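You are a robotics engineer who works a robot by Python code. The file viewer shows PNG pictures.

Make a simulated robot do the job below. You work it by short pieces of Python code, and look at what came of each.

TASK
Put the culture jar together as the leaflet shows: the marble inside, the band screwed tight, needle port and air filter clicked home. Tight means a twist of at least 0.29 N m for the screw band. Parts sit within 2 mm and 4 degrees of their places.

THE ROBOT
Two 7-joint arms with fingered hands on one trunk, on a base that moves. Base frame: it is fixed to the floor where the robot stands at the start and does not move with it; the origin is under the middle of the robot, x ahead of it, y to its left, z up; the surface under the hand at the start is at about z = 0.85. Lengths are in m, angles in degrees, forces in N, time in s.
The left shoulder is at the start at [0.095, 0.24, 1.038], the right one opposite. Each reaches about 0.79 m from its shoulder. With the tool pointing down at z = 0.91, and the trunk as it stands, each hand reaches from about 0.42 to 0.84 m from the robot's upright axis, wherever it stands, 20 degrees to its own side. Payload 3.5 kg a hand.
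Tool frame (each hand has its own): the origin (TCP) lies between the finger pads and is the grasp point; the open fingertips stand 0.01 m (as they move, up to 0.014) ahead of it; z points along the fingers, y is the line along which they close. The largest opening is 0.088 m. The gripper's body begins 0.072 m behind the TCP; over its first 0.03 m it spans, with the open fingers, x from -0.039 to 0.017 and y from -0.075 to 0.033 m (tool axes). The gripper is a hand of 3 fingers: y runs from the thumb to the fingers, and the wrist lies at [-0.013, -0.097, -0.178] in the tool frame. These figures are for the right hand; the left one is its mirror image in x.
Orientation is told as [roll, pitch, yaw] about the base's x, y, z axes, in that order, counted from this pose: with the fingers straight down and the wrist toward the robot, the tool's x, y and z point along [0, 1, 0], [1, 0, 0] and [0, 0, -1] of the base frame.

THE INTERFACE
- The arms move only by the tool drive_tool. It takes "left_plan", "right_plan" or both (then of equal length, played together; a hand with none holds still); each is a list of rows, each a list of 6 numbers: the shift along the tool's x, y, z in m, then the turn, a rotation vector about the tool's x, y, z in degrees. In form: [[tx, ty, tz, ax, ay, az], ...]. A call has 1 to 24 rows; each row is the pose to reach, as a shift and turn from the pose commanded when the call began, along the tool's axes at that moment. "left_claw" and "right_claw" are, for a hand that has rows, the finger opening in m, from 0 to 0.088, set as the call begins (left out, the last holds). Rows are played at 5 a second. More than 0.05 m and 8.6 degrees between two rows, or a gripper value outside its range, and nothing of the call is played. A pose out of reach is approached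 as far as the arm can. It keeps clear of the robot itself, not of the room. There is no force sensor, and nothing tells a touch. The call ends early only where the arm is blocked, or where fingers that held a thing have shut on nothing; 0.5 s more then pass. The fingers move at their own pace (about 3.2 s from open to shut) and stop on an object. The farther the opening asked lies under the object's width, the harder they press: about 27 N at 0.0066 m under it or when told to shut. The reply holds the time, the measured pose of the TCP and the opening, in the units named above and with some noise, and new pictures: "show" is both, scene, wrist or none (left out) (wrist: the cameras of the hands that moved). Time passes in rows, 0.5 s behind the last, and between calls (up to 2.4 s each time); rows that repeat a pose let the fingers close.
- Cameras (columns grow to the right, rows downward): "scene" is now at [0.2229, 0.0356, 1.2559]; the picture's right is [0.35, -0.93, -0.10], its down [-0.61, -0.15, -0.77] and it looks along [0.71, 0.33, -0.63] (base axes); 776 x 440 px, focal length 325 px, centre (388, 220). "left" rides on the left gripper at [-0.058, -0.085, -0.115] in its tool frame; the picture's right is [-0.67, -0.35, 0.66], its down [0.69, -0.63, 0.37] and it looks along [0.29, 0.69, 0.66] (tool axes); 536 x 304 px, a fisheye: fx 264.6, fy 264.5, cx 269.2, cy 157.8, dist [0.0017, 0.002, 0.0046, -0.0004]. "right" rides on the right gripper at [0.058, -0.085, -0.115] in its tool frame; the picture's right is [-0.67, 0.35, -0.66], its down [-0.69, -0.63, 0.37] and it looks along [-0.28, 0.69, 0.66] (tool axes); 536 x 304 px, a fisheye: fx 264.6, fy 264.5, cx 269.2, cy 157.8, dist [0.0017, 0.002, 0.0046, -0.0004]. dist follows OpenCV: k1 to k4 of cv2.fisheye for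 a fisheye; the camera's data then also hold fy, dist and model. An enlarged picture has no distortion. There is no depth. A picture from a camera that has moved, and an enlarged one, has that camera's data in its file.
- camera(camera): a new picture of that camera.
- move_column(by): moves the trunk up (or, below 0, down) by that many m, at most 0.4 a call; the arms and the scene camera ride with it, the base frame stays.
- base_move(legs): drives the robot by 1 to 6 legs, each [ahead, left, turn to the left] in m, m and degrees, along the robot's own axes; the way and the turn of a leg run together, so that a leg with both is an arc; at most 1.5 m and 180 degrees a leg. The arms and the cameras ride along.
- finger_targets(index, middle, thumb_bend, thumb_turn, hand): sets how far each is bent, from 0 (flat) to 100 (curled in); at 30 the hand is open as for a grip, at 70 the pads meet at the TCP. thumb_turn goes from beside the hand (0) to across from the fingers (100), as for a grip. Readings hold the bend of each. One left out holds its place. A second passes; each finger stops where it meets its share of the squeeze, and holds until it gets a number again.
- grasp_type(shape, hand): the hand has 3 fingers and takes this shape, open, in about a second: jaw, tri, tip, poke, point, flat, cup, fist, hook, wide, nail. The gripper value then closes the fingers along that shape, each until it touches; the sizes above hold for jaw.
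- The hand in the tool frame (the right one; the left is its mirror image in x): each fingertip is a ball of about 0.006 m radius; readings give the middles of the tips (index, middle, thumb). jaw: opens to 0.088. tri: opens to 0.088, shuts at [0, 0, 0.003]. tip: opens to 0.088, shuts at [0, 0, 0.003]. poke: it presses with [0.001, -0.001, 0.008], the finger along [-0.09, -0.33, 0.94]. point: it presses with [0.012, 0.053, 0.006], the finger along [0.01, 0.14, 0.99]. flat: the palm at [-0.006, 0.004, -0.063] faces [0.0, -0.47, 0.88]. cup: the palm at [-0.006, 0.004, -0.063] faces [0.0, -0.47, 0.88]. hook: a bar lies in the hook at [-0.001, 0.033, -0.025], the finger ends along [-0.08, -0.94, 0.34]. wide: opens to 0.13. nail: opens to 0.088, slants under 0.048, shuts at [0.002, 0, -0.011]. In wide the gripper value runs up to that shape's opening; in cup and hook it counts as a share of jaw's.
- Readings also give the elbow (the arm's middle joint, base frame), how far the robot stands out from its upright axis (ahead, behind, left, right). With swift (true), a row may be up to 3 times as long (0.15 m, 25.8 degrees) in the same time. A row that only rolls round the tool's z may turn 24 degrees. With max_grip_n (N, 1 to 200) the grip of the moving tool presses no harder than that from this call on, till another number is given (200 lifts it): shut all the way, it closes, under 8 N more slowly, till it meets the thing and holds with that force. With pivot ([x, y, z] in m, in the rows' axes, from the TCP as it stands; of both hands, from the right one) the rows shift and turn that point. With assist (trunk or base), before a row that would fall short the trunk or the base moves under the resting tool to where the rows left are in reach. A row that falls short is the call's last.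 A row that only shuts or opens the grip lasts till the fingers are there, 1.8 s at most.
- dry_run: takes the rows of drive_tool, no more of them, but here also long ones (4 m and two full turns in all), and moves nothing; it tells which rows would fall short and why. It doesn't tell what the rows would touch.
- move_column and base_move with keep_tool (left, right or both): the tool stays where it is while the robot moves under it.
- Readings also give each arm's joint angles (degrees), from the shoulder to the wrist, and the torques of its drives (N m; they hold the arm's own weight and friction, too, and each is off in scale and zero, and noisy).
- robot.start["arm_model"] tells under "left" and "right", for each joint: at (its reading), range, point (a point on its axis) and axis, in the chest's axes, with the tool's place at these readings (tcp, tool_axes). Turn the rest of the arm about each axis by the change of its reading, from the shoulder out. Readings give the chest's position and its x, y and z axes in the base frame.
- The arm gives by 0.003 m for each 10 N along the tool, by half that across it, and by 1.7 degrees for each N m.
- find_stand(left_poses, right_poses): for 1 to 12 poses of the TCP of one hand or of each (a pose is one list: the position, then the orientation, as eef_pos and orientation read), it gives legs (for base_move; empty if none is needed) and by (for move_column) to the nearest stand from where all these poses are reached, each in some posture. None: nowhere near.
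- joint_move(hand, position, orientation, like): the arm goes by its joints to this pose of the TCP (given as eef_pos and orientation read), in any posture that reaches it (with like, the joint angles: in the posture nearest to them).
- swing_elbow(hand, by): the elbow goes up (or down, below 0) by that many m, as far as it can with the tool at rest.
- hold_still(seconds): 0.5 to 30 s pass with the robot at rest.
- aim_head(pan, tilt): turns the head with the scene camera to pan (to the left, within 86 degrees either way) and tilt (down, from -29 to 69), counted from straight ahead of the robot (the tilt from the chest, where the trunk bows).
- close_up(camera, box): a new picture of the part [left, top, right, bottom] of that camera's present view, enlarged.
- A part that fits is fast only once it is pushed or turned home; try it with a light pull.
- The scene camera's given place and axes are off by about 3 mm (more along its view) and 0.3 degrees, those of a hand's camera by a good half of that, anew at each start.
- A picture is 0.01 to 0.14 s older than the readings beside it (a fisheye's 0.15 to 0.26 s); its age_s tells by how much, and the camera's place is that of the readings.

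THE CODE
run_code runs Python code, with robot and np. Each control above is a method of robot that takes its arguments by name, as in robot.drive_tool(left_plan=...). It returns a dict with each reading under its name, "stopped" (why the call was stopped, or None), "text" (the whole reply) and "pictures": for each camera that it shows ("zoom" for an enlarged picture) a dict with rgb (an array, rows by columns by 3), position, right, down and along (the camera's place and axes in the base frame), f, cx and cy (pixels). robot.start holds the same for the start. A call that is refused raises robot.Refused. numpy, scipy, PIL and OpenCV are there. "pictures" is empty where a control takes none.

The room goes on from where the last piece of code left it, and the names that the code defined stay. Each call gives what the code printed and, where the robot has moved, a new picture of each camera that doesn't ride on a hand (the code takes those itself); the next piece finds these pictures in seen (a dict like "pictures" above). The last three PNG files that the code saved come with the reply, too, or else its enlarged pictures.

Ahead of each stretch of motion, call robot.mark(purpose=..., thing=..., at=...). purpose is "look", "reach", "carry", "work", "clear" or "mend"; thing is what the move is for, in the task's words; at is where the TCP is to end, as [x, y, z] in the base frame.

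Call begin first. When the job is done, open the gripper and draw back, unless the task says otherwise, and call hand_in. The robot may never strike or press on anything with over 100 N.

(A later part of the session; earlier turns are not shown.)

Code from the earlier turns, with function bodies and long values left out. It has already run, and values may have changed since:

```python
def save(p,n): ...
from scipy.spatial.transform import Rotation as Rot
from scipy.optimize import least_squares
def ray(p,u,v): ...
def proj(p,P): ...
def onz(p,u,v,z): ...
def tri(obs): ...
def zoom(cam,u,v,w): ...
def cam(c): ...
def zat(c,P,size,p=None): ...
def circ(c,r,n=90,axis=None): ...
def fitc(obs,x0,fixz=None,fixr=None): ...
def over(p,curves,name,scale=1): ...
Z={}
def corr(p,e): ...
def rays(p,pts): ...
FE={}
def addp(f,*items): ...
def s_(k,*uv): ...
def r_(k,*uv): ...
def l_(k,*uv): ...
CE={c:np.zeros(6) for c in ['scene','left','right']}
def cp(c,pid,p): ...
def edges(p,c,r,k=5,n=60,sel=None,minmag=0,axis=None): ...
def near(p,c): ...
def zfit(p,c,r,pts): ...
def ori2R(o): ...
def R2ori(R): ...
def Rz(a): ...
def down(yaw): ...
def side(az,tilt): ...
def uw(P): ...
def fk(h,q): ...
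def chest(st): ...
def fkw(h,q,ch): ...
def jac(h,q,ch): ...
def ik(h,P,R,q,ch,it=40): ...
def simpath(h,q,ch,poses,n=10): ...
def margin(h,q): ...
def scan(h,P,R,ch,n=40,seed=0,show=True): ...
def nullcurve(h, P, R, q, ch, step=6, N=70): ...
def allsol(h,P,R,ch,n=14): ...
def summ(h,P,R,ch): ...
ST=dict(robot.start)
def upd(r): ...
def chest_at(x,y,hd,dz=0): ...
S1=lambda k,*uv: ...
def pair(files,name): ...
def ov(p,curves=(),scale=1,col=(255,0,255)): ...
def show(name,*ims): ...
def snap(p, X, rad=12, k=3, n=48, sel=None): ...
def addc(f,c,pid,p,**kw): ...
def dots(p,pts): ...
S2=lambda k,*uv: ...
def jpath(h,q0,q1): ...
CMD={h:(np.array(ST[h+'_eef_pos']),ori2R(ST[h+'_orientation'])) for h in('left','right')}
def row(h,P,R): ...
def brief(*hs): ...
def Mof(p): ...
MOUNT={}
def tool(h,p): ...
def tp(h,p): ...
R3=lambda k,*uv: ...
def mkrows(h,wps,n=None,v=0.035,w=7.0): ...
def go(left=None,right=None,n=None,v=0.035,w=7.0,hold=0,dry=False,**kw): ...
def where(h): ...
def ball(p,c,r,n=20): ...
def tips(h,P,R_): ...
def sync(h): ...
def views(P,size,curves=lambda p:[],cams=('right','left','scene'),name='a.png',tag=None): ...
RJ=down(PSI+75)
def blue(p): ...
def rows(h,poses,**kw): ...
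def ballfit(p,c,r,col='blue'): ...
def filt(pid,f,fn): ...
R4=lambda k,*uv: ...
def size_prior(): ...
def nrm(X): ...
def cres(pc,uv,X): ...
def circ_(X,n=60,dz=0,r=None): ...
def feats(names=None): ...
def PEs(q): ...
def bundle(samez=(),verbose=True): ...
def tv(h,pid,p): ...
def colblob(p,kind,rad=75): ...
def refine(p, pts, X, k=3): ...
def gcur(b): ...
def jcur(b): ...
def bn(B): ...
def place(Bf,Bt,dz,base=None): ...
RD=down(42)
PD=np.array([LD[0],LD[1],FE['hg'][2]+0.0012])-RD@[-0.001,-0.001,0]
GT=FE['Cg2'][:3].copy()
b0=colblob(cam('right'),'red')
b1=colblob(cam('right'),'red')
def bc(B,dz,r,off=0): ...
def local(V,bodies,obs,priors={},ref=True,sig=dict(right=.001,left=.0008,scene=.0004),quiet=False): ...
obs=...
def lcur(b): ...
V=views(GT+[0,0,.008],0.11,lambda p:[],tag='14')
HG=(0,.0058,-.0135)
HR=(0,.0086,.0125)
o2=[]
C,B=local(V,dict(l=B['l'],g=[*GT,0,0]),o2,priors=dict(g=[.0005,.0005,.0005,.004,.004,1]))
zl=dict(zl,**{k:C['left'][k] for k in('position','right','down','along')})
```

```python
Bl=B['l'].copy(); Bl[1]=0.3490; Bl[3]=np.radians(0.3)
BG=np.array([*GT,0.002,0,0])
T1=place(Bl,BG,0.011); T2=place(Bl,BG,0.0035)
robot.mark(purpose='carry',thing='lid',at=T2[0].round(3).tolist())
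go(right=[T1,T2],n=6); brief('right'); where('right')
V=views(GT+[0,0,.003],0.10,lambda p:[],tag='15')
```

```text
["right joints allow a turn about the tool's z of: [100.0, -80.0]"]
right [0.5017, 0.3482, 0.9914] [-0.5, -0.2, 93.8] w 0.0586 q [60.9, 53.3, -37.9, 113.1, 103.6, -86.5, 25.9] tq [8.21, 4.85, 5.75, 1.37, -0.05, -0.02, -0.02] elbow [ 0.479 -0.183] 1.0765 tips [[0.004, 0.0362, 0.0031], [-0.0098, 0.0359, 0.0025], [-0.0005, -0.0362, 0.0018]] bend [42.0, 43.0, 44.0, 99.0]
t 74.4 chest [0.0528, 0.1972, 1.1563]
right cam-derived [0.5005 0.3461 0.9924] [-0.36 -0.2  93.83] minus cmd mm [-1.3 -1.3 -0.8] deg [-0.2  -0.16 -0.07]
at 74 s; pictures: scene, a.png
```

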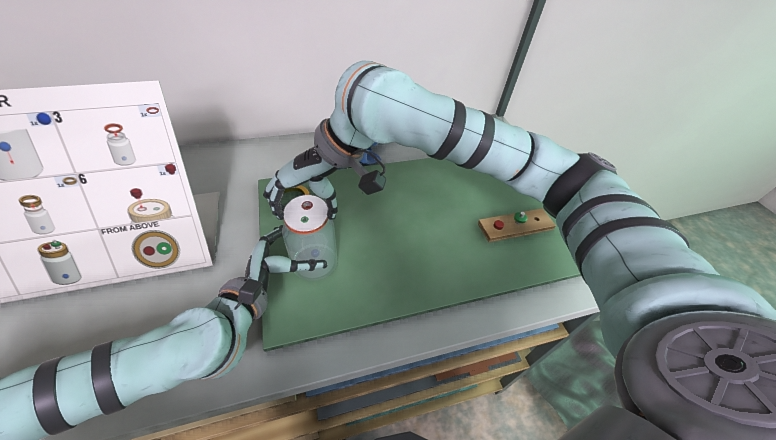

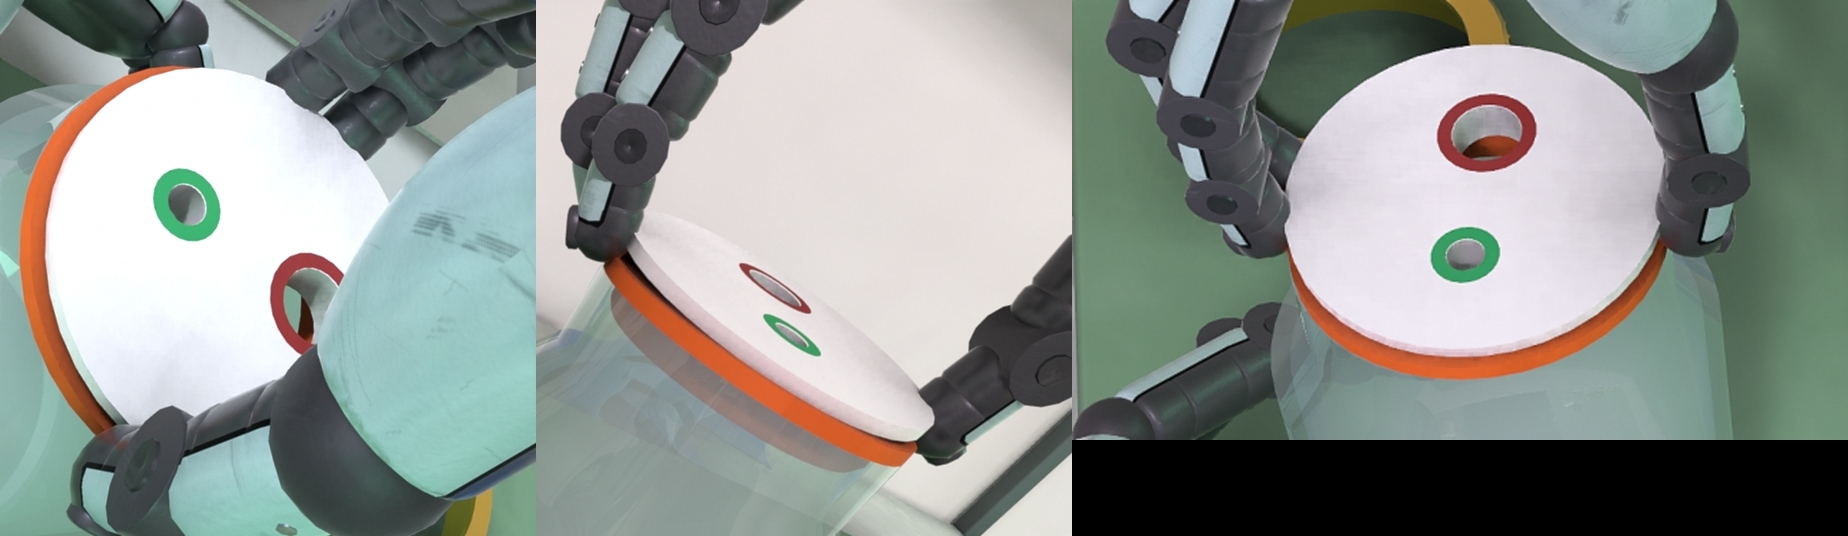

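```python
obs=[('right','l',(0,.0324),[(225,69),(255,78),(370,175),(385,198)]),
('right','l',(-.003,.0324),[(45,230),(52,290),(75,360),(110,420),(55,170)]),
('right','l',HG,[(153,198),(181,168),(220,210),(193,240)]),
('right','l',HR,[(270,292),(302,253),(335,273),(290,342)]),
('scene','l',(0,.0324),[(250,125),(320,68),(420,44),(510,64),(565,110)]),
('scene','l',(-.003,.0324),[(225,275),(270,326),(330,351),(390,356),(470,339),(545,288)]),
('scene','l',HG,[(359,257),(396,227),(428,251),(390,283)]),
('scene','l',HR,[(365,136),(418,94),(464,129),(411,171)]),
('left','l',HG,[(228,317),(240,315),(284,352),(270,355)]),('left','l',HR,[(204,266),(220,266),(275,309),(260,311)]),
('left','l',(-.003,.0324),[(110,283),(160,331),(220,374),(290,414),(350,439)]),
('left','g',(-.003,.0323),[(70,265),(100,307),(160,359),(230,407),(300,446),(350,465)]),
('scene','g',(-.003,.0323),[(240,312),(300,360),(390,380),(470,366),(550,315)]),
('right','g',(-.003,.0323),[(20,235),(28,175),(30,310),(60,380),(88,422)])]
C,B=local(V,dict(l=[*(GT+[.002,0,.007]),-.1,0,0.07],g=[*GT,0,0]),obs,priors=dict(g=[.001,.001,.0005,.01,.01,1]))
show('a.png',*[ov(C[c],gcur(B['g'])[:3]+lcur(B['l'])) for c in C])
print('plug bottom centre - gasket top',(bc(B['l'],-.009,0.02)[:3]-B['g'][:3]))
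```

```text
right l (0, 0.0324) 4 rms px 1.1 mean 0.3
   right l (-0.003, 0.0324) 5 rms px 1.7 mean 0.5
   right l (0, 0.0058, -0.0135) 4 rms px 0.7 mean -0.3
   right l (0, 0.0086, 0.0125) 4 rms px 2.9 mean -2.2
   scene l (0, 0.0324) 5 rms px 2.6 mean -1.4
   scene l (-0.003, 0.0324) 6 rms px 2.4 mean -0.4
   scene l (0, 0.0058, -0.0135) 4 rms px 0.5 mean -0.1
   scene l (0, 0.0086, 0.0125) 4 rms px 0.6 mean -0.1
   left l (0, 0.0058, -0.0135) 4 rms px 1.0 mean 0.5
   left l (0, 0.0086, 0.0125) 4 rms px 1.3 mean -0.1
   left l (-0.003, 0.0324) 5 rms px 0.5 mean -0.1
   left g (-0.003, 0.0323) 6 rms px 0.4 mean 0.1
   scene g (-0.003, 0.0323) 5 rms px 2.0 mean -0.9
   right g (-0.003, 0.0323) 5 rms px 1.9 mean -0.1
right cam shift mm [0.4 0.9 0.2]
left cam shift mm [ 0.2  0.4 -0.3]
scene cam shift mm [-0.1 -0.2  0.1]
l [0.5023 0.3482 0.9932] tilt,yaw deg [-6.32  1.12  4.  ]
g [0.5001 0.3482 0.9876] tilt,yaw deg [-1.13  0.33  0.  ]
plug bottom centre - gasket top [ 0.0031986  -0.00012227 -0.00330688]
at 74 s; pictures: a.png
```

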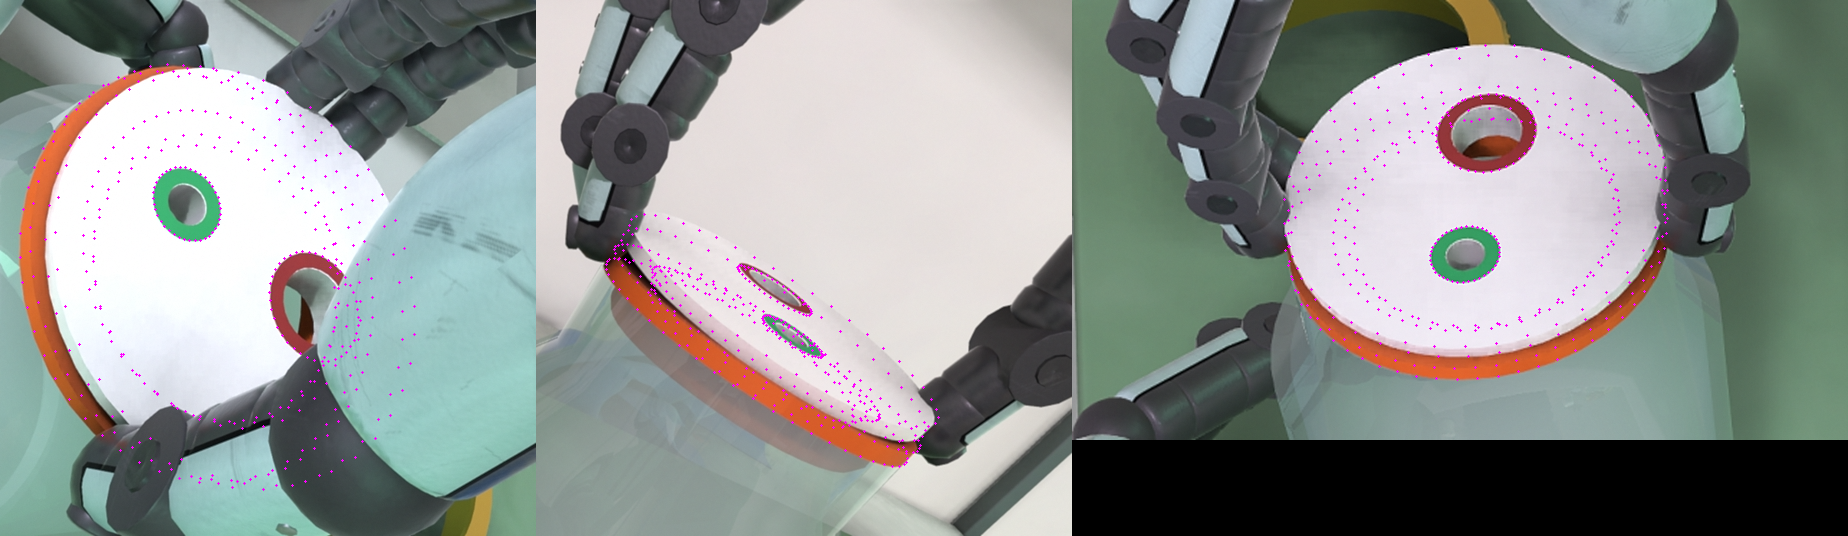

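```python
P0,R_=CMD['right']; T3=(P0+[-0.0027,0,-0.0008],R_)
robot.mark(purpose='mend',thing='lid',at=T3[0].round(3).tolist())
rows('right',[(P0+[-0.002,0,0],R_),T3]); brief('right'); where('right')
V=views(GT+[0,0,.003],0.10,lambda p:[],tag='15')
```

```text
right [0.4994, 0.3473, 0.9907] [-0.5, -0.5, 93.8] w 0.0579 q [60.9, 53.3, -38.0, 113.6, 103.3, -86.4, 26.3] tq [7.84, 4.4, 4.95, 2.27, 0.28, 0.02, 0.05] elbow [ 0.479 -0.183] 1.0765 tips [[0.0041, 0.0377, 0.0034], [-0.0098, 0.0359, 0.0025], [-0.001, -0.036, 0.0026]] bend [42.0, 43.0, 45.0, 99.0]
t 75.1 chest [0.0529, 0.1973, 1.1562]
right cam-derived [0.4989 0.3459 0.9908] [-0.57 -0.3  93.67] minus cmd mm [-0.1 -1.5 -1.5] deg [-0.09 -0.37 -0.23]
at 75 s; pictures: scene, a.png
```

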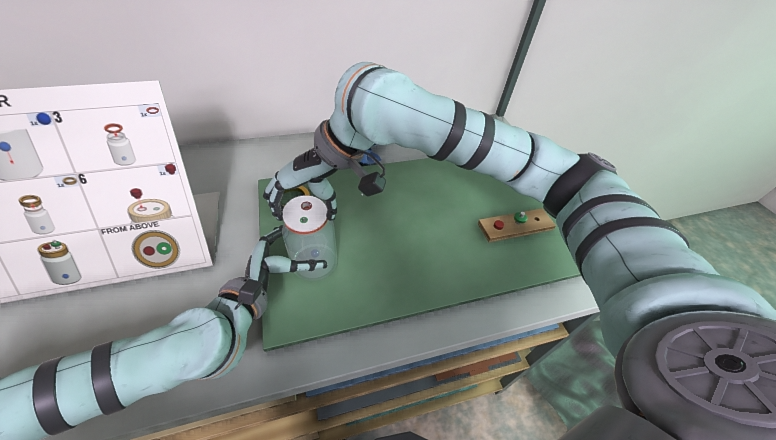

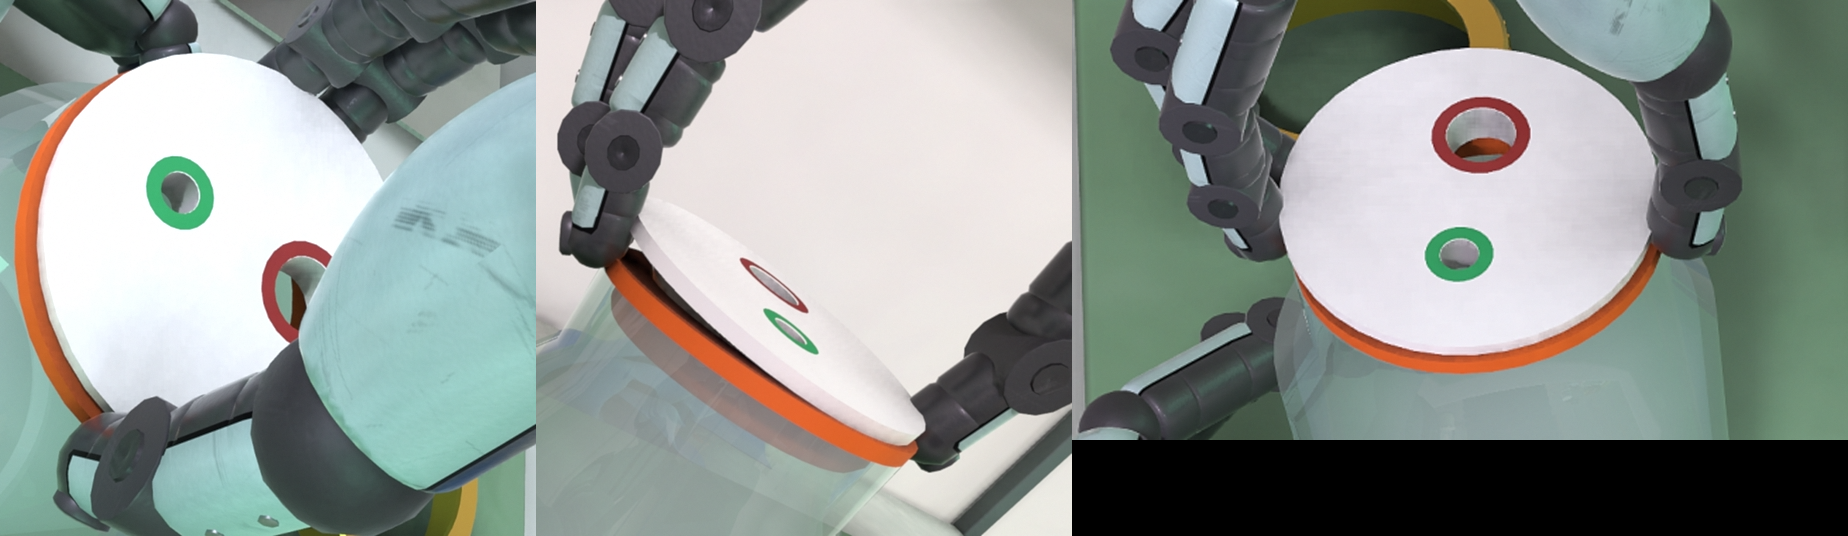

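```python
obs=[('right','l',(0,.0324),[(170,56),(215,53),(250,62),(375,165)]),
('right','l',(-.003,.0324),[(37,225),(44,290),(68,355),(98,405)]),
('right','l',HG,[(146,186),(174,156),(214,198),(186,230)]),
('right','l',HR,[(261,283),(296,241),(328,258),(285,335)]),
('scene','l',(0,.0324),[(245,125),(315,70),(410,48),(505,68),(560,112)]),
('scene','l',(-.003,.0324),[(222,272),(270,322),(330,348),(390,355),(470,339),(545,287)]),
('scene','l',HG,[(353,256),(390,227),(421,251),(384,282)]),
('scene','l',HR,[(360,137),(412,97),(458,132),(406,173)]),
('left','l',HG,[(228,311),(240,311),(282,351),(268,352)]),('left','l',HR,[(205,260),(220,262),(272,310),(258,310)]),
('left','l',(-.003,.0324),[(120,275),(170,327),(220,368),(280,408),(350,443)]),
('left','g',(-.003,.0323),[(70,270),(100,307),(160,359),(230,407),(300,446),(350,465)]),
('scene','g',(-.003,.0323),[(240,308),(300,355),(390,374),(470,361),(550,312)]),
('right','g',(-.003,.0323),[(15,235),(23,175),(25,305),(55,375),(85,415)])]
C,B=local(V,dict(l=B['l'],g=[*GT,0,0]),obs,priors=dict(g=[.001,.001,.0005,.01,.01,1]),quiet=True)
d=bc(B['l'],-.009,0.02)[:3]-B['g'][:3]; print('plug bottom centre - gasket top',d)
if np.hypot(d[0],d[1])<0.0022:
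    robot.mark(purpose='clear',thing='lid',at=(T3[0]+[0,0,.03]).round(3).tolist())
    rows('right',[CMD['right']],right_claw=0.078)
    V=views(GT+[0,0,.003],0.10,lambda p:[],tag='16')
```

```text
right cam shift mm [0.7 1.  0.2]
left cam shift mm [ 0.7  0.2 -0.4]
scene cam shift mm [-0.3 -0.2  0.3]
l [0.5012 0.3489 0.9936] tilt,yaw deg [-5.84 -3.03  4.29]
g [0.4999 0.3484 0.9874] tilt,yaw deg [-0.67  0.19  0.  ]
plug bottom centre - gasket top [ 0.00220865  0.00095813 -0.0027447 ]
at 75 s; pictures: none, as the robot has not moved
```

```python
P0,R_=CMD['right']
robot.mark(purpose='clear',thing='lid',at=(P0+[0,0,.03]).round(3).tolist())
rows('right',[(P0+[-0.001,0,0.0005],R_)])
rows('right',[CMD['right']],right_claw=0.078); brief('right')
V=views(GT+[0,0,.003],0.10,lambda p:[],tag='16')
```

```text
right [0.4981, 0.3488, 0.9907] [-0.6, -0.3, 93.7] w 0.0797 q [60.9, 53.3, -38.1, 113.8, 103.2, -86.4, 26.6] tq [9.94, 5.52, 7.1, 1.67, 0.01, 0.14, 0.07] elbow [ 0.479 -0.183] 1.0765 tips [[0.0043, 0.0444, 0.0047], [-0.0103, 0.0452, 0.0036], [0.0, -0.0456, 0.0031]] bend [34.0, 34.0, 33.0, 98.0]
t 77.0 chest [0.053, 0.1977, 1.1562]
at 77 s; pictures: scene, a.png
```

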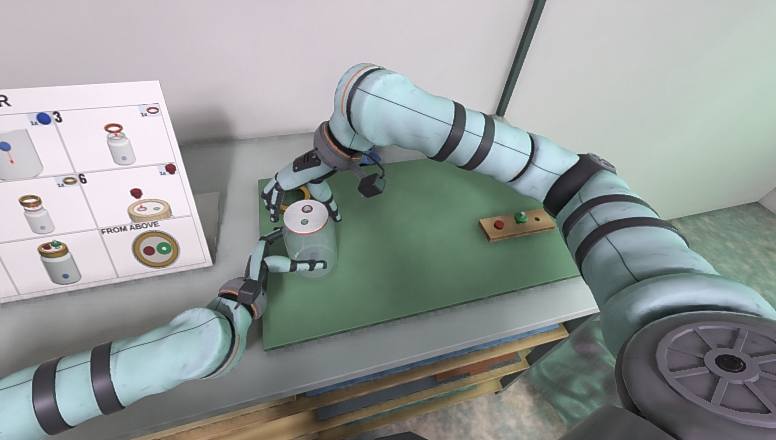

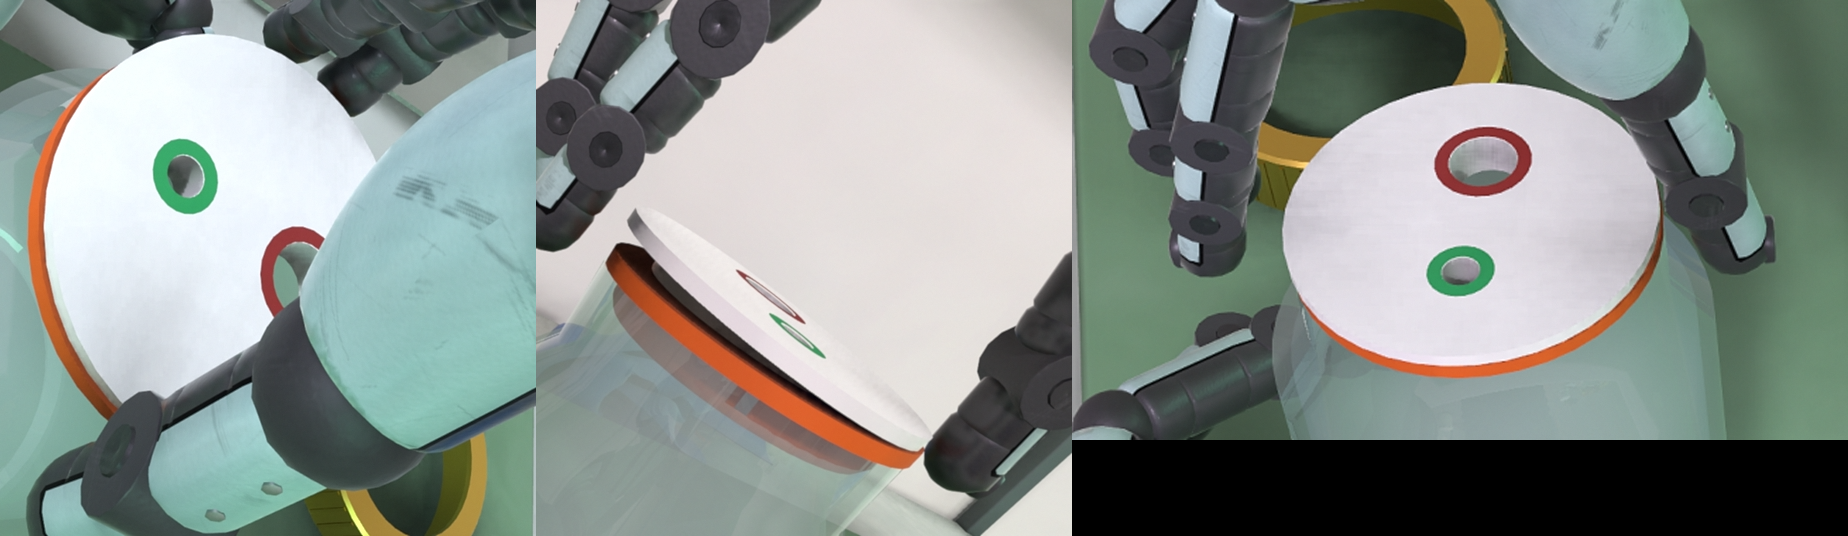

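```python
V=views(GT+[0,0,.003],0.10,lambda p:[],tag='16',name='b.png')
obs=[('right','l',(0,.0324),[(150,44),(200,34),(245,42),(365,140)]),
('right','l',(-.003,.0324),[(43,215),(50,280),(75,345),(108,398)]),
('right','l',HG,[(153,170),(179,139),(217,182),(191,214)]),
('right','l',HR,[(260,272),(294,227),(322,238),(268,308)]),
('scene','l',(0,.0324),[(245,155),(320,103),(420,83),(505,98),(565,143)]),
('scene','l',(-.003,.0324),[(222,285),(270,335),(330,360),(390,366),(470,348),(545,300)]),
('scene','l',HG,[(355,273),(392,246),(423,268),(386,296)]),
('scene','l',HR,[(363,165),(416,127),(460,158),(408,196)]),
('left','l',HG,[(233,315),(245,317),(289,356),(272,351)]),('left','l',HR,[(201,271),(215,274),(268,321),(255,318)]),
('left','l',(-.003,.0324),[(92,224),(120,264),(170,313),(220,353),(280,397),(350,439)]),
('left','g',(-.003,.0323),[(70,263),(100,305),(160,357),(230,406),(300,446),(350,466)]),
('scene','g',(-.003,.0323),[(240,315),(300,360),(390,378),(470,364),(550,315)]),
('right','g',(-.003,.0323),[(29,225),(36,165),(38,295),(68,365),(98,405)])]
C,B=local(V,dict(l=B['l'],g=[*GT,0,0]),obs,priors=dict(g=[.001,.001,.0005,.01,.01,1]),quiet=True)
d=bc(B['l'],-.009,0.02)[:3]-B['g'][:3]; print('plug bottom centre - gasket top',d)
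def toolv(C,h='right'):
    # true tool pose from a visually corrected hand camera
    p=C[h]; M=Mof(p)@Rot.from_rotvec(CE[h][3:]).as_matrix().T; R_=M@MOUNT[h][1].T
    return p['position']-M@CE[h][:3]-R_@MOUNT[h][0],R_
PR,RRm=toolv(C); print(PR,CMD['right'][0]); print(tips('right',PR,RRm))
show('a.png',*[ov(C[c],gcur(B['g'])[:3]+lcur(B['l'])+[ball(C[c],t,.006) for t in tips('right',PR,RRm)]) for c in C])
```

```text
right cam shift mm [ 0.2  0.8 -2.7]
left cam shift mm [ 1.8  0.3 -0.6]
scene cam shift mm [-1.  -0.1  1.3]
l [0.4988 0.3487 0.9921] tilt,yaw deg [-0.18 -2.33  4.51]
g [0.4997 0.3483 0.9874] tilt,yaw deg [-0.82  0.26  0.  ]
plug bottom centre - gasket top [-0.00089345  0.00077234 -0.00433107]
[0.49713808 0.34819162 0.98957731] [0.49804374 0.3474115  0.99287036]
[[0.49002429 0.39223453 0.98493438]
 [0.50453487 0.39396869 0.98613672]
 [0.50009079 0.30269347 0.98638841]]
at 77 s; pictures: b.png, a.png
```

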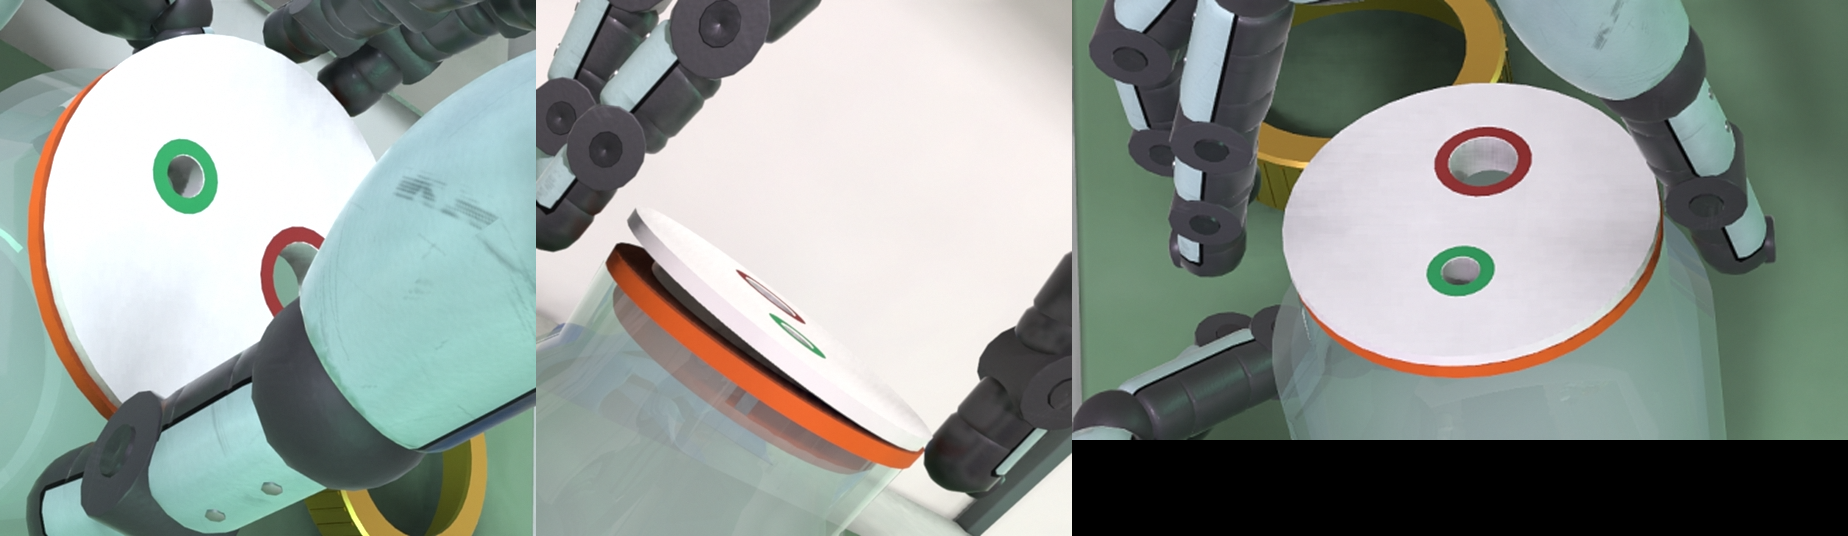

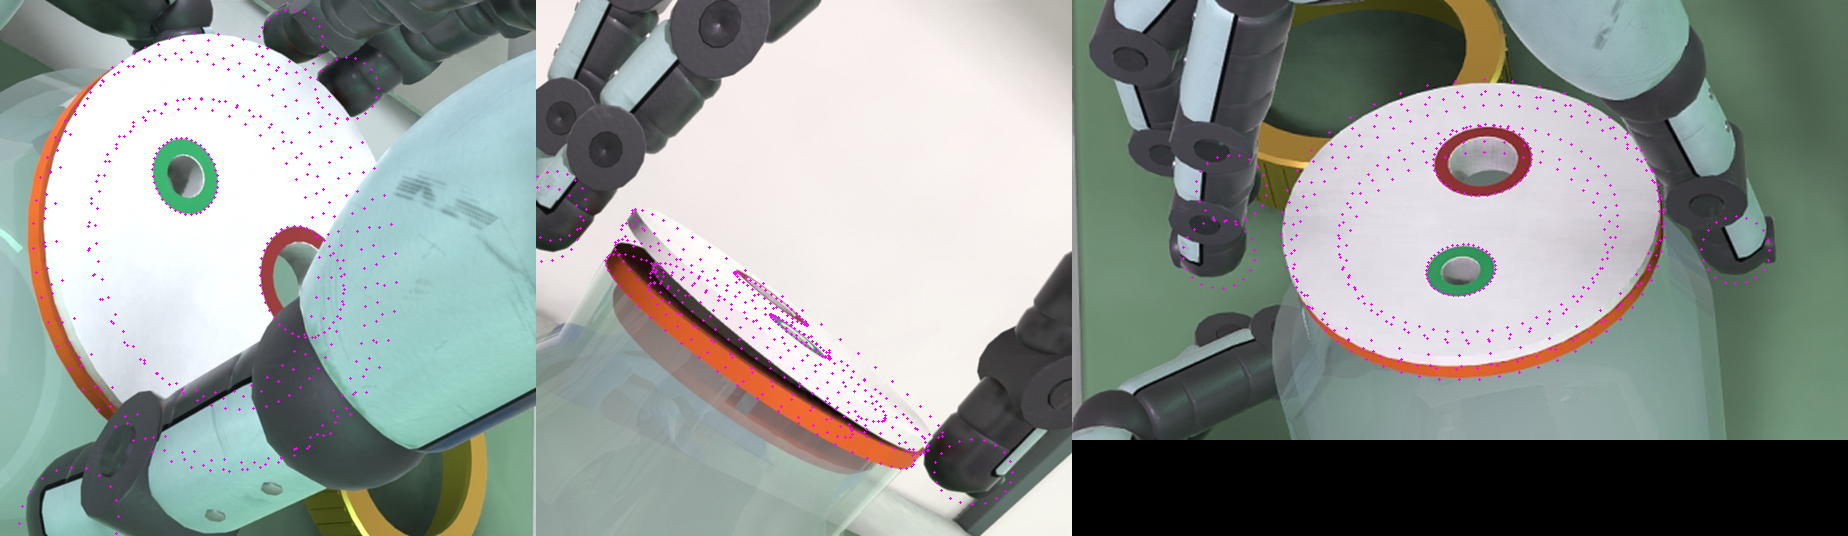

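```python
C,B=local(V,dict(l=[.4987,.3492,.9928,0.02,-.07,.08],g=[*GT,0,0]),obs,priors=dict(g=[.001,.001,.0005,.01,.01,1]),quiet=True)
d=bc(B['l'],-.009,0.02)[:3]-B['g'][:3]; print('plug bottom centre - gasket top',d)
PR,RRm=toolv(C); tp_=tips('right',PR,RRm); print(PR,tp_)
E=circ_(bc(B['l'],0,.0324),360); top=E[E[:,1].argmax()]; print('left edge',top)
dz=top[2]+0.003-tp_[:2,2].mean()
for dy in np.arange(0,.015,.0002):
    if min(np.linalg.norm(E-(t+[0,-dy,dz]),axis=1).min() for t in tp_[:2])<0.0057: break
print(dz,dy)
P0,R_=CMD['right']
robot.mark(purpose='mend',thing='lid',at=(P0+[0,-dy-.002,dz]).round(3).tolist())
rows('right',[(P0+[0,-.001,dz*.7],R_),(P0+[0,-dy+.002,dz],R_),(P0+[0.0003,-dy-.0005,dz],R_),(P0+[0.0008,-dy-.0025,dz-.0005],R_)]); brief('right')
V=views(GT+[0,0,.003],0.10,lambda p:[],tag='17')
```

```text
right cam shift mm [ 0.3  0.8 -2.7]
left cam shift mm [ 1.7  0.2 -0.6]
scene cam shift mm [-1.  -0.1  1.3]
l [0.4988 0.3488 0.9921] tilt,yaw deg [-0.19 -2.31  4.48]
g [0.4997 0.3483 0.9875] tilt,yaw deg [-0.9   0.21  0.  ]
plug bottom centre - gasket top [-0.00088754  0.0007764  -0.00435113]
[0.4971704  0.34821765 0.98957308] [[0.49005692 0.39226059 0.98493012]
 [0.50456751 0.39399466 0.98613243]
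 [0.50012278 0.30271947 0.98638422]]
left edge [0.4988068  0.38112671 0.99340028]
0.010869009120653361 0.007200000000000001
right [0.4989, 0.3389, 1.002] [-0.6, -0.3, 93.7] w 0.0797 q [61.3, 55.4, -37.2, 115.0, 105.5, -86.8, 26.9] tq [9.98, 5.27, 7.07, 1.21, -0.01, 0.15, 0.09] elbow [ 0.476 -0.195] 1.0853 tips [[0.0043, 0.0444, 0.0047], [-0.0103, 0.0452, 0.0036], [0.0, -0.0456, 0.0031]] bend [34.0, 34.0, 33.0, 98.0]
t 78.3 chest [0.0531, 0.1977, 1.1562]
at 78 s; pictures: scene, a.png
```

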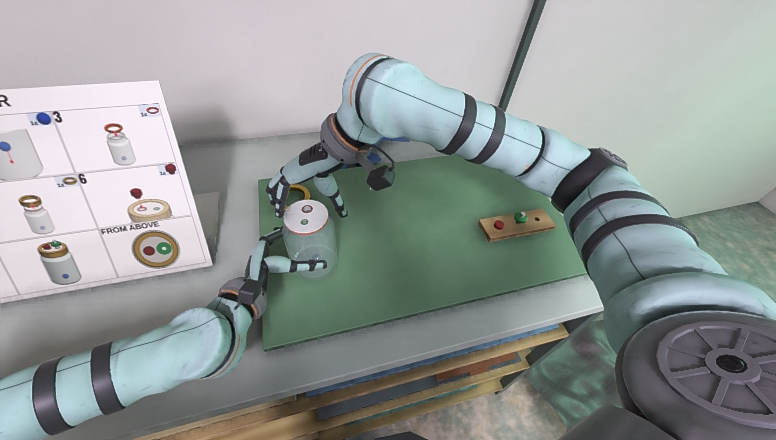

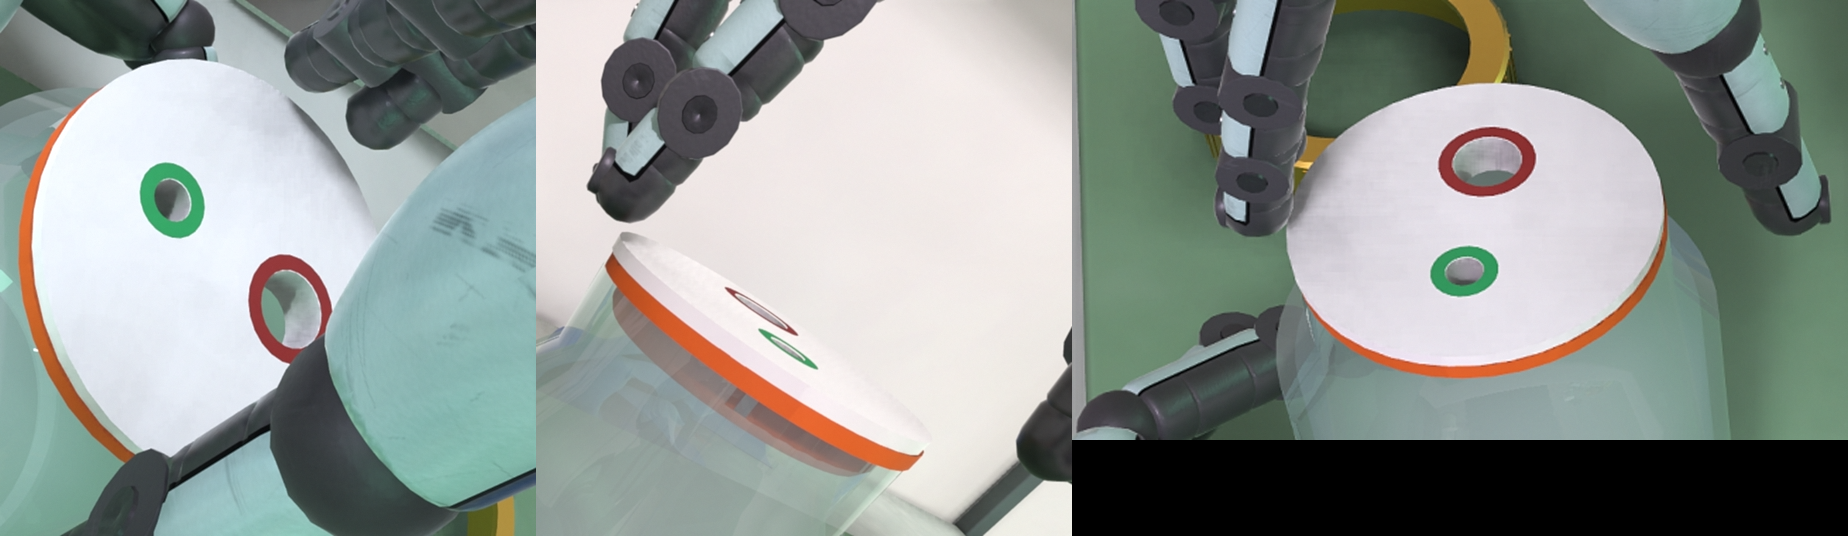

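```python
BD=FE['Cbi'][:3].copy(); RB=down(105)
PB=np.array([BD[0],BD[1],BD[2]-0.0085+0.003])-RB@[-0.001,0,0]
P0,R_=CMD['right']
path=[(P0+[0.002,0.004,0.02],RJ),(P0+[0.07,0.045,0.03],down(100)),(PB+[-0.004,-0.002,0.115],RB),(PB+[0,0,0.025],RB)]
go(right=path+[(PB,RB)],dry=True)
robot.mark(purpose='reach',thing='screw band',at=PB.round(3).tolist())
go(right=path,right_claw=0.088,hold=1); brief('right','left')
pr,PR,RRm=where('right');where('left')
V=views(BD,0.13,lambda p:[ball(p,t,.006) for t in tips('right',PR,RRm)]+feats(['Cbi']),tag='18')
V=views(GT,0.09,lambda p:[],cams=('left','scene'),name='b.png',tag='18j')
```

```text
12 rows every row is in reach
right fingertips at the last pose, as now bent (base frame): [[0.624, 0.466, 0.869], [0.638, 0.471, 0.869], [0.652, 0.381, 0.87]]
["right joints allow a turn about the tool's z of: [150.0, -20.0]"]
right [0.6408, 0.4254, 0.8964] [-0.1, -0.1, 105.1] w 0.0819 q [69.9, 28.8, -36.3, 51.3, 107.8, -86.4, -27.1] tq [13.17, 4.86, 4.71, 4.26, 0.2, 0.18, 0.14] elbow [ 0.506 -0.057] 1.0587 tips [[0.0058, 0.0477, 0.0034], [-0.01, 0.0499, 0.0041], [0.0003, -0.0497, 0.0002]] bend [32.0, 30.0, 34.0, 97.0]
left [0.4986, 0.3528, 0.9179] [-75.0, 0.0, 37.1] w 0.0792 q [64.2, 36.3, -83.1, 107.8, 141.3, 47.4, -16.6] tq [11.46, 2.36, 5.15, 2.98, -0.34, -0.12, -0.11] elbow [0.342 0.568] 1.031 tips [[-0.005, 0.0459, 0.0041], [0.0093, 0.0433, 0.0042], [-0.0002, -0.0448, 0.003]] bend [33.0, 36.0, 34.0, 98.0]
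t 81.2 chest [0.0534, 0.198, 1.1556]
right cam-derived [0.6418 0.4241 0.898 ] [ 1.0000e-02 -3.0000e-02  1.0503e+02] minus cmd mm [ 1.7 -0.2 -2.1] deg [0.03 0.02 0.03]
left cam-derived [0.4974 0.3529 0.9179] [-7.503e+01 -1.000e-02  3.709e+01] minus cmd mm [ 0.1  2.1 -0.6] deg [-0.02 -0.03  0.19]
at 81 s; pictures: scene, a.png, b.png
```

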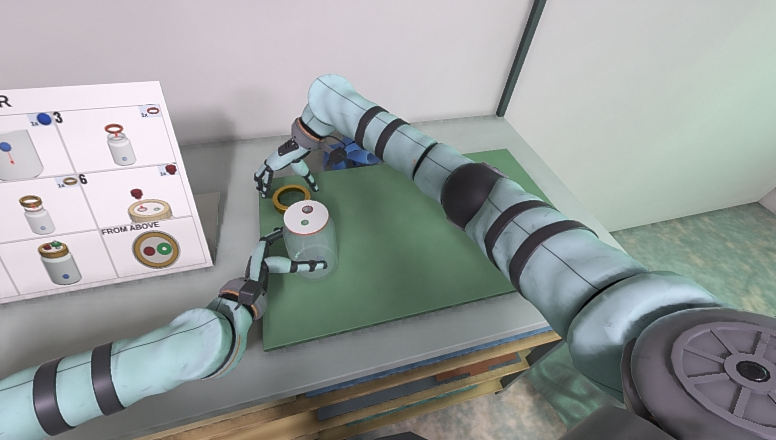

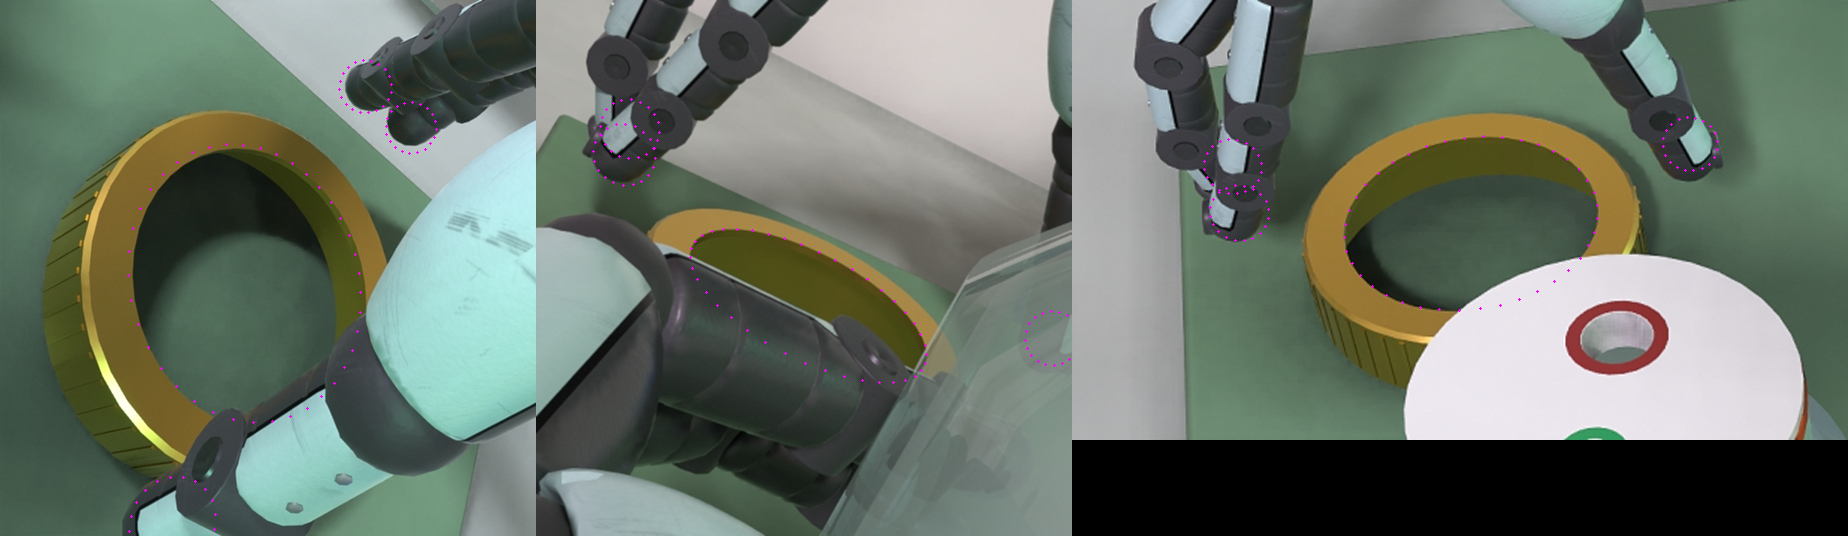

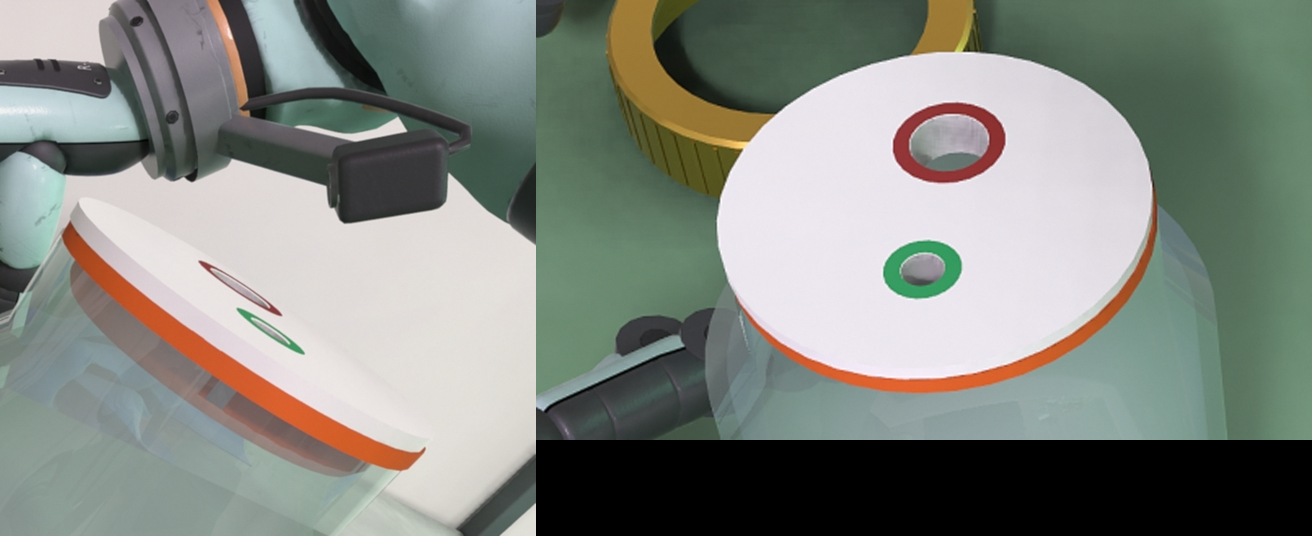

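```python
obs=[('scene','l',(0,.0324),[(215,140),(300,75),(410,52),(510,64),(585,112)]),
('scene','l',(-.003,.0324),[(195,280),(250,342),(320,371),(390,379),(480,362),(565,313)]),
('scene','l',HG,[(347,272),(390,240),(426,267),(383,298)]),
('scene','l',HR,[(357,146),(418,102),(469,139),(409,183)]),
('left','l',HG,[(237,309),(252,310),(305,352),(288,351)]),('left','l',HR,[(199,261),(217,265),(281,314),(265,312)]),
('left','l',(-.003,.0324),[(71,222),(110,263),(170,311),(230,354),(300,400),(380,444)]),
('left','g',(-.003,.0323),[(63,239),(100,281),(160,332),(230,383),(300,427),(380,466)]),
('scene','g',(-.003,.0323),[(215,322),(290,374),(390,393),(490,373),(575,316),(620,225)])]
C,B=local(V,dict(l=[.4995,.3487,.9906,0,0,.08],g=[*GT,0,0]),obs,priors=dict(g=[.001,.001,.0005,.01,.01,1]))
BL=B['l'].copy();BG=B['g'].copy()
Vb={c:corr(Z['18'+c[0]],CE[c]) for c in('right','left','scene')}
obs=[('right','b',(0,.0278),[(133,275),(145,205),(180,160),(225,148),(280,160),(330,208),(360,275),(145,340),(175,388)]),
('scene','b',(0,.0278),[(273,238),(300,180),(360,145),(420,137),(490,155),(526,205),(295,283),(350,308)]),
('left','b',(0,.0278),[(157,246),(190,229),(250,239),(310,268),(360,310),(388,350)])]
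C,B=local(Vb,dict(b=[*BD,0,0]),obs,priors=dict(b=[.0004,.0004,.0004,.002,.002,1]))
PR,RRm=toolv(C); print(PR,PR-CMD['right'][0])
CMD['right']=(PR,RB)
PB=np.array([*B['b'][:2],B['b'][2]-0.0065+0.003])-RB@[-0.001,0,0]
go(right=[(PB,RB)],n=4)
rows('right',[(PB,RB)],right_claw=0.0,max_grip_n=10); brief('right')
where('right')
V=views(BD,0.12,lambda p:[ball(p,t,.006) for t in tips('right',PB,RB)]+feats(['Cbi']),tag='19')
```

```text
scene l (0, 0.0324) 5 rms px 0.3 mean -0.3
   scene l (-0.003, 0.0324) 6 rms px 1.3 mean -0.8
   scene l (0, 0.0058, -0.0135) 4 rms px 0.7 mean -0.3
   scene l (0, 0.0086, 0.0125) 4 rms px 0.6 mean -0.4
   left l (0, 0.0058, -0.0135) 4 rms px 2.0 mean 1.4
   left l (0, 0.0086, 0.0125) 4 rms px 1.0 mean 0.7
   left l (-0.003, 0.0324) 6 rms px 0.8 mean -0.2
   left g (-0.003, 0.0323) 6 rms px 1.1 mean 0.3
   scene g (-0.003, 0.0323) 6 rms px 0.4 mean 0.1
left cam shift mm [ 0.4  0.3 -0.2]
scene cam shift mm [-0.  -0.   0.2]
l [0.4998 0.3485 0.9899] tilt,yaw deg [ 0.4  -0.15  3.87]
g [0.4994 0.3481 0.9873] tilt,yaw deg [ 0.17 -0.5   0.  ]
   right b (0, 0.0278) 9 rms px 1.9 mean -0.2
   scene b (0, 0.0278) 8 rms px 0.2 mean 0.0
   left b (0, 0.0278) 6 rms px 1.5 mean -0.5
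right cam shift mm [-0.8 -0.2  0.6]
left cam shift mm [-0.1 -0.2  0.2]
scene cam shift mm [0. 0. 0.]
b [0.6412 0.4246 0.8805] tilt,yaw deg [-0.01  0.01  0.  ]
[0.64102628 0.42388574 0.89863922] [ 0.00091064 -0.00039091 -0.00149658]
["right joints allow a turn about the tool's z of: [150.0, -10.0]"]
right [0.6406, 0.4256, 0.8772] [-0.1, -0.1, 105.1] w 0.0721 q [68.6, 27.5, -36.2, 49.4, 106.3, -84.3, -29.8] tq [13.67, 5.03, 4.97, 3.85, 0.24, 0.13, 0.05] elbow [ 0.5  -0.05] 1.0529 tips [[0.005, 0.0404, 0.0036], [-0.0091, 0.0397, 0.0033], [0.0001, -0.0403, 0.0025]] bend [39.0, 39.0, 37.0, 98.0]
t 84.2 chest [0.0534, 0.1979, 1.1556]
right cam-derived [0.64   0.4251 0.8762] [-6.0000e-02 -5.0000e-02  1.0504e+02] minus cmd mm [-0.3  0.7 -0.8] deg [ 0.06 -0.05  0.04]
at 84 s; pictures: scene, a.png
```

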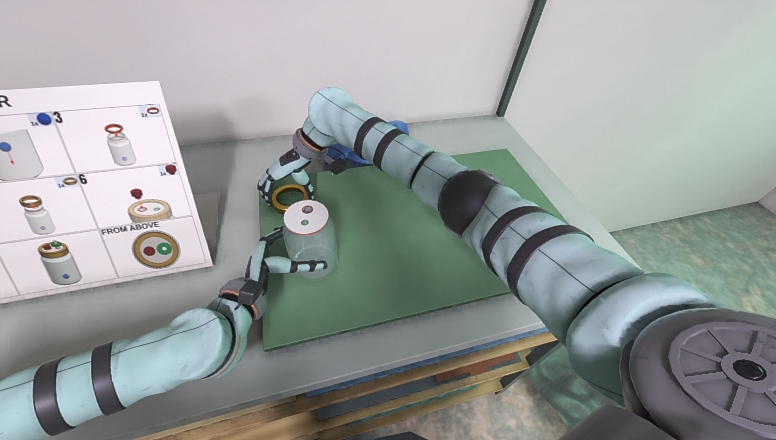

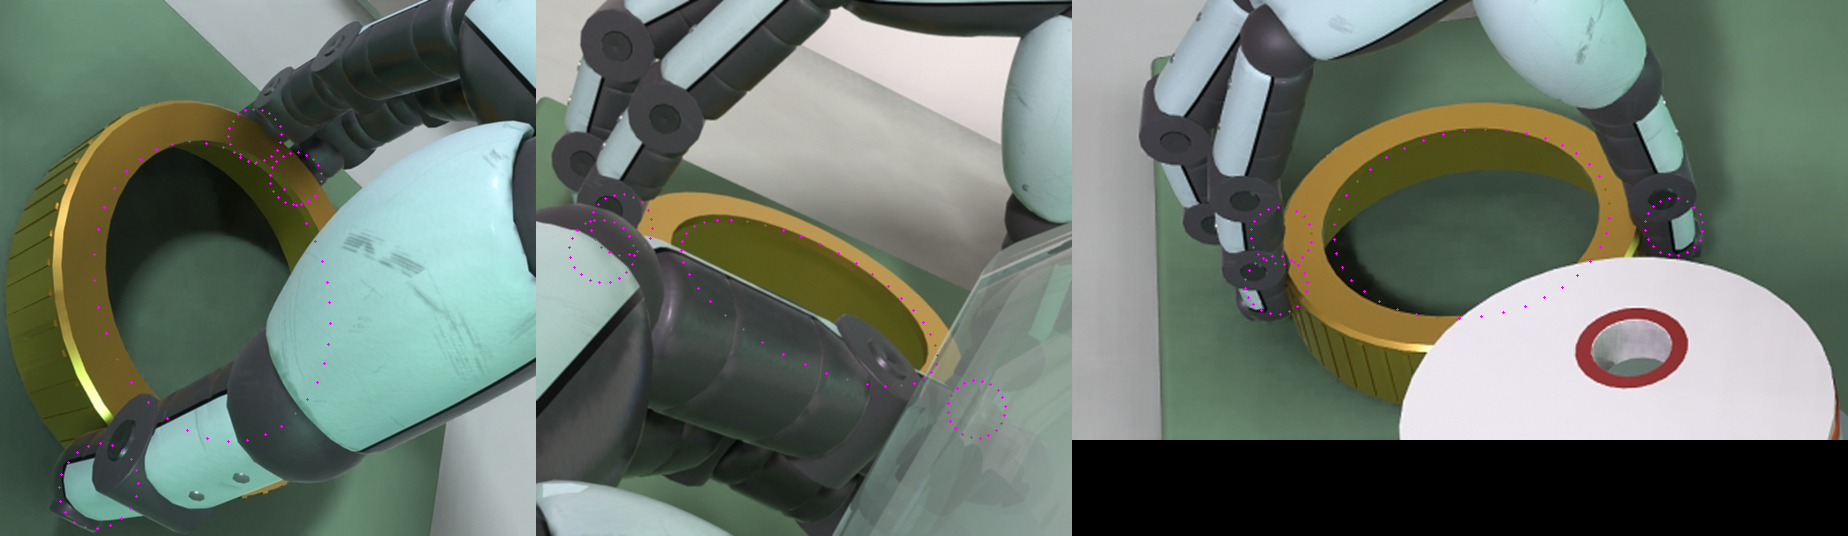

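```python
b0=colblob(cam('right'),'gold')
RS=down(152); AX=np.array([0.4995,0.3483])
T=np.array([*AX,1.0115])-RS@[-0.001,0.001,0]
robot.mark(purpose='carry',thing='screw band',at=[0.4995,0.348,0.992])
rows('right',[(PB+[0,0,z],RB) for z in (.003,.009,.017)]); b1=colblob(cam('right'),'gold'); print(b0,b1,ST['right_width'])
path=[(PB+[-0.005,-0.003,0.10],down(110)),(PB+[-0.04,-0.02,0.145],down(122)),(T+[0.02,0.01,0.012],down(148)),(T,RS)]
go(right=path,dry=True)
if np.linalg.norm(b0[1]-b1[1])<7 and not ST['stopped']:
    go(right=path,hold=1); brief('right')
    pr,PR,RRm=where('right');where('left')
    V=views(GT+[0,0,.012],0.125,lambda p:[],tag='20')
```

```text
(2254, array([225. , 188.5])) (2339, array([226.7, 188.7])) 0.0727
12 rows every row is in reach
right fingertips at the last pose, as now bent (base frame): [[0.461, 0.362, 1.007], [0.468, 0.376, 1.007], [0.534, 0.328, 1.008]]
["right joints allow a turn about the tool's z of: [210.0, -20.0]"]
right [0.4996, 0.3469, 1.0102] [0.0, 0.1, 152.0] w 0.0728 q [70.2, 41.7, -37.2, 87.1, 147.5, -121.1, -20.9] tq [12.34, 4.47, 6.33, 2.03, 0.33, 0.1, 0.01] elbow [ 0.507 -0.115] 1.0875 tips [[0.005, 0.0404, 0.0036], [-0.0089, 0.0397, 0.0038], [-0.0001, -0.0398, 0.0033]] bend [39.0, 39.0, 37.0, 99.0]
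t 88.0 chest [0.0528, 0.1983, 1.1571]
right cam-derived [0.5002 0.3466 1.0088] [1.8000e-01 1.5000e-01 1.5193e+02] minus cmd mm [ 0.3 -0.3 -2.7] deg [-0.23 -0.05 -0.07]
left cam-derived [0.4972 0.3524 0.918 ] [-7.499e+01  1.000e-02  3.700e+01] minus cmd mm [-0.1  1.6 -0.5] deg [-0.    0.01  0.1 ]
at 88 s; pictures: scene, a.png
```

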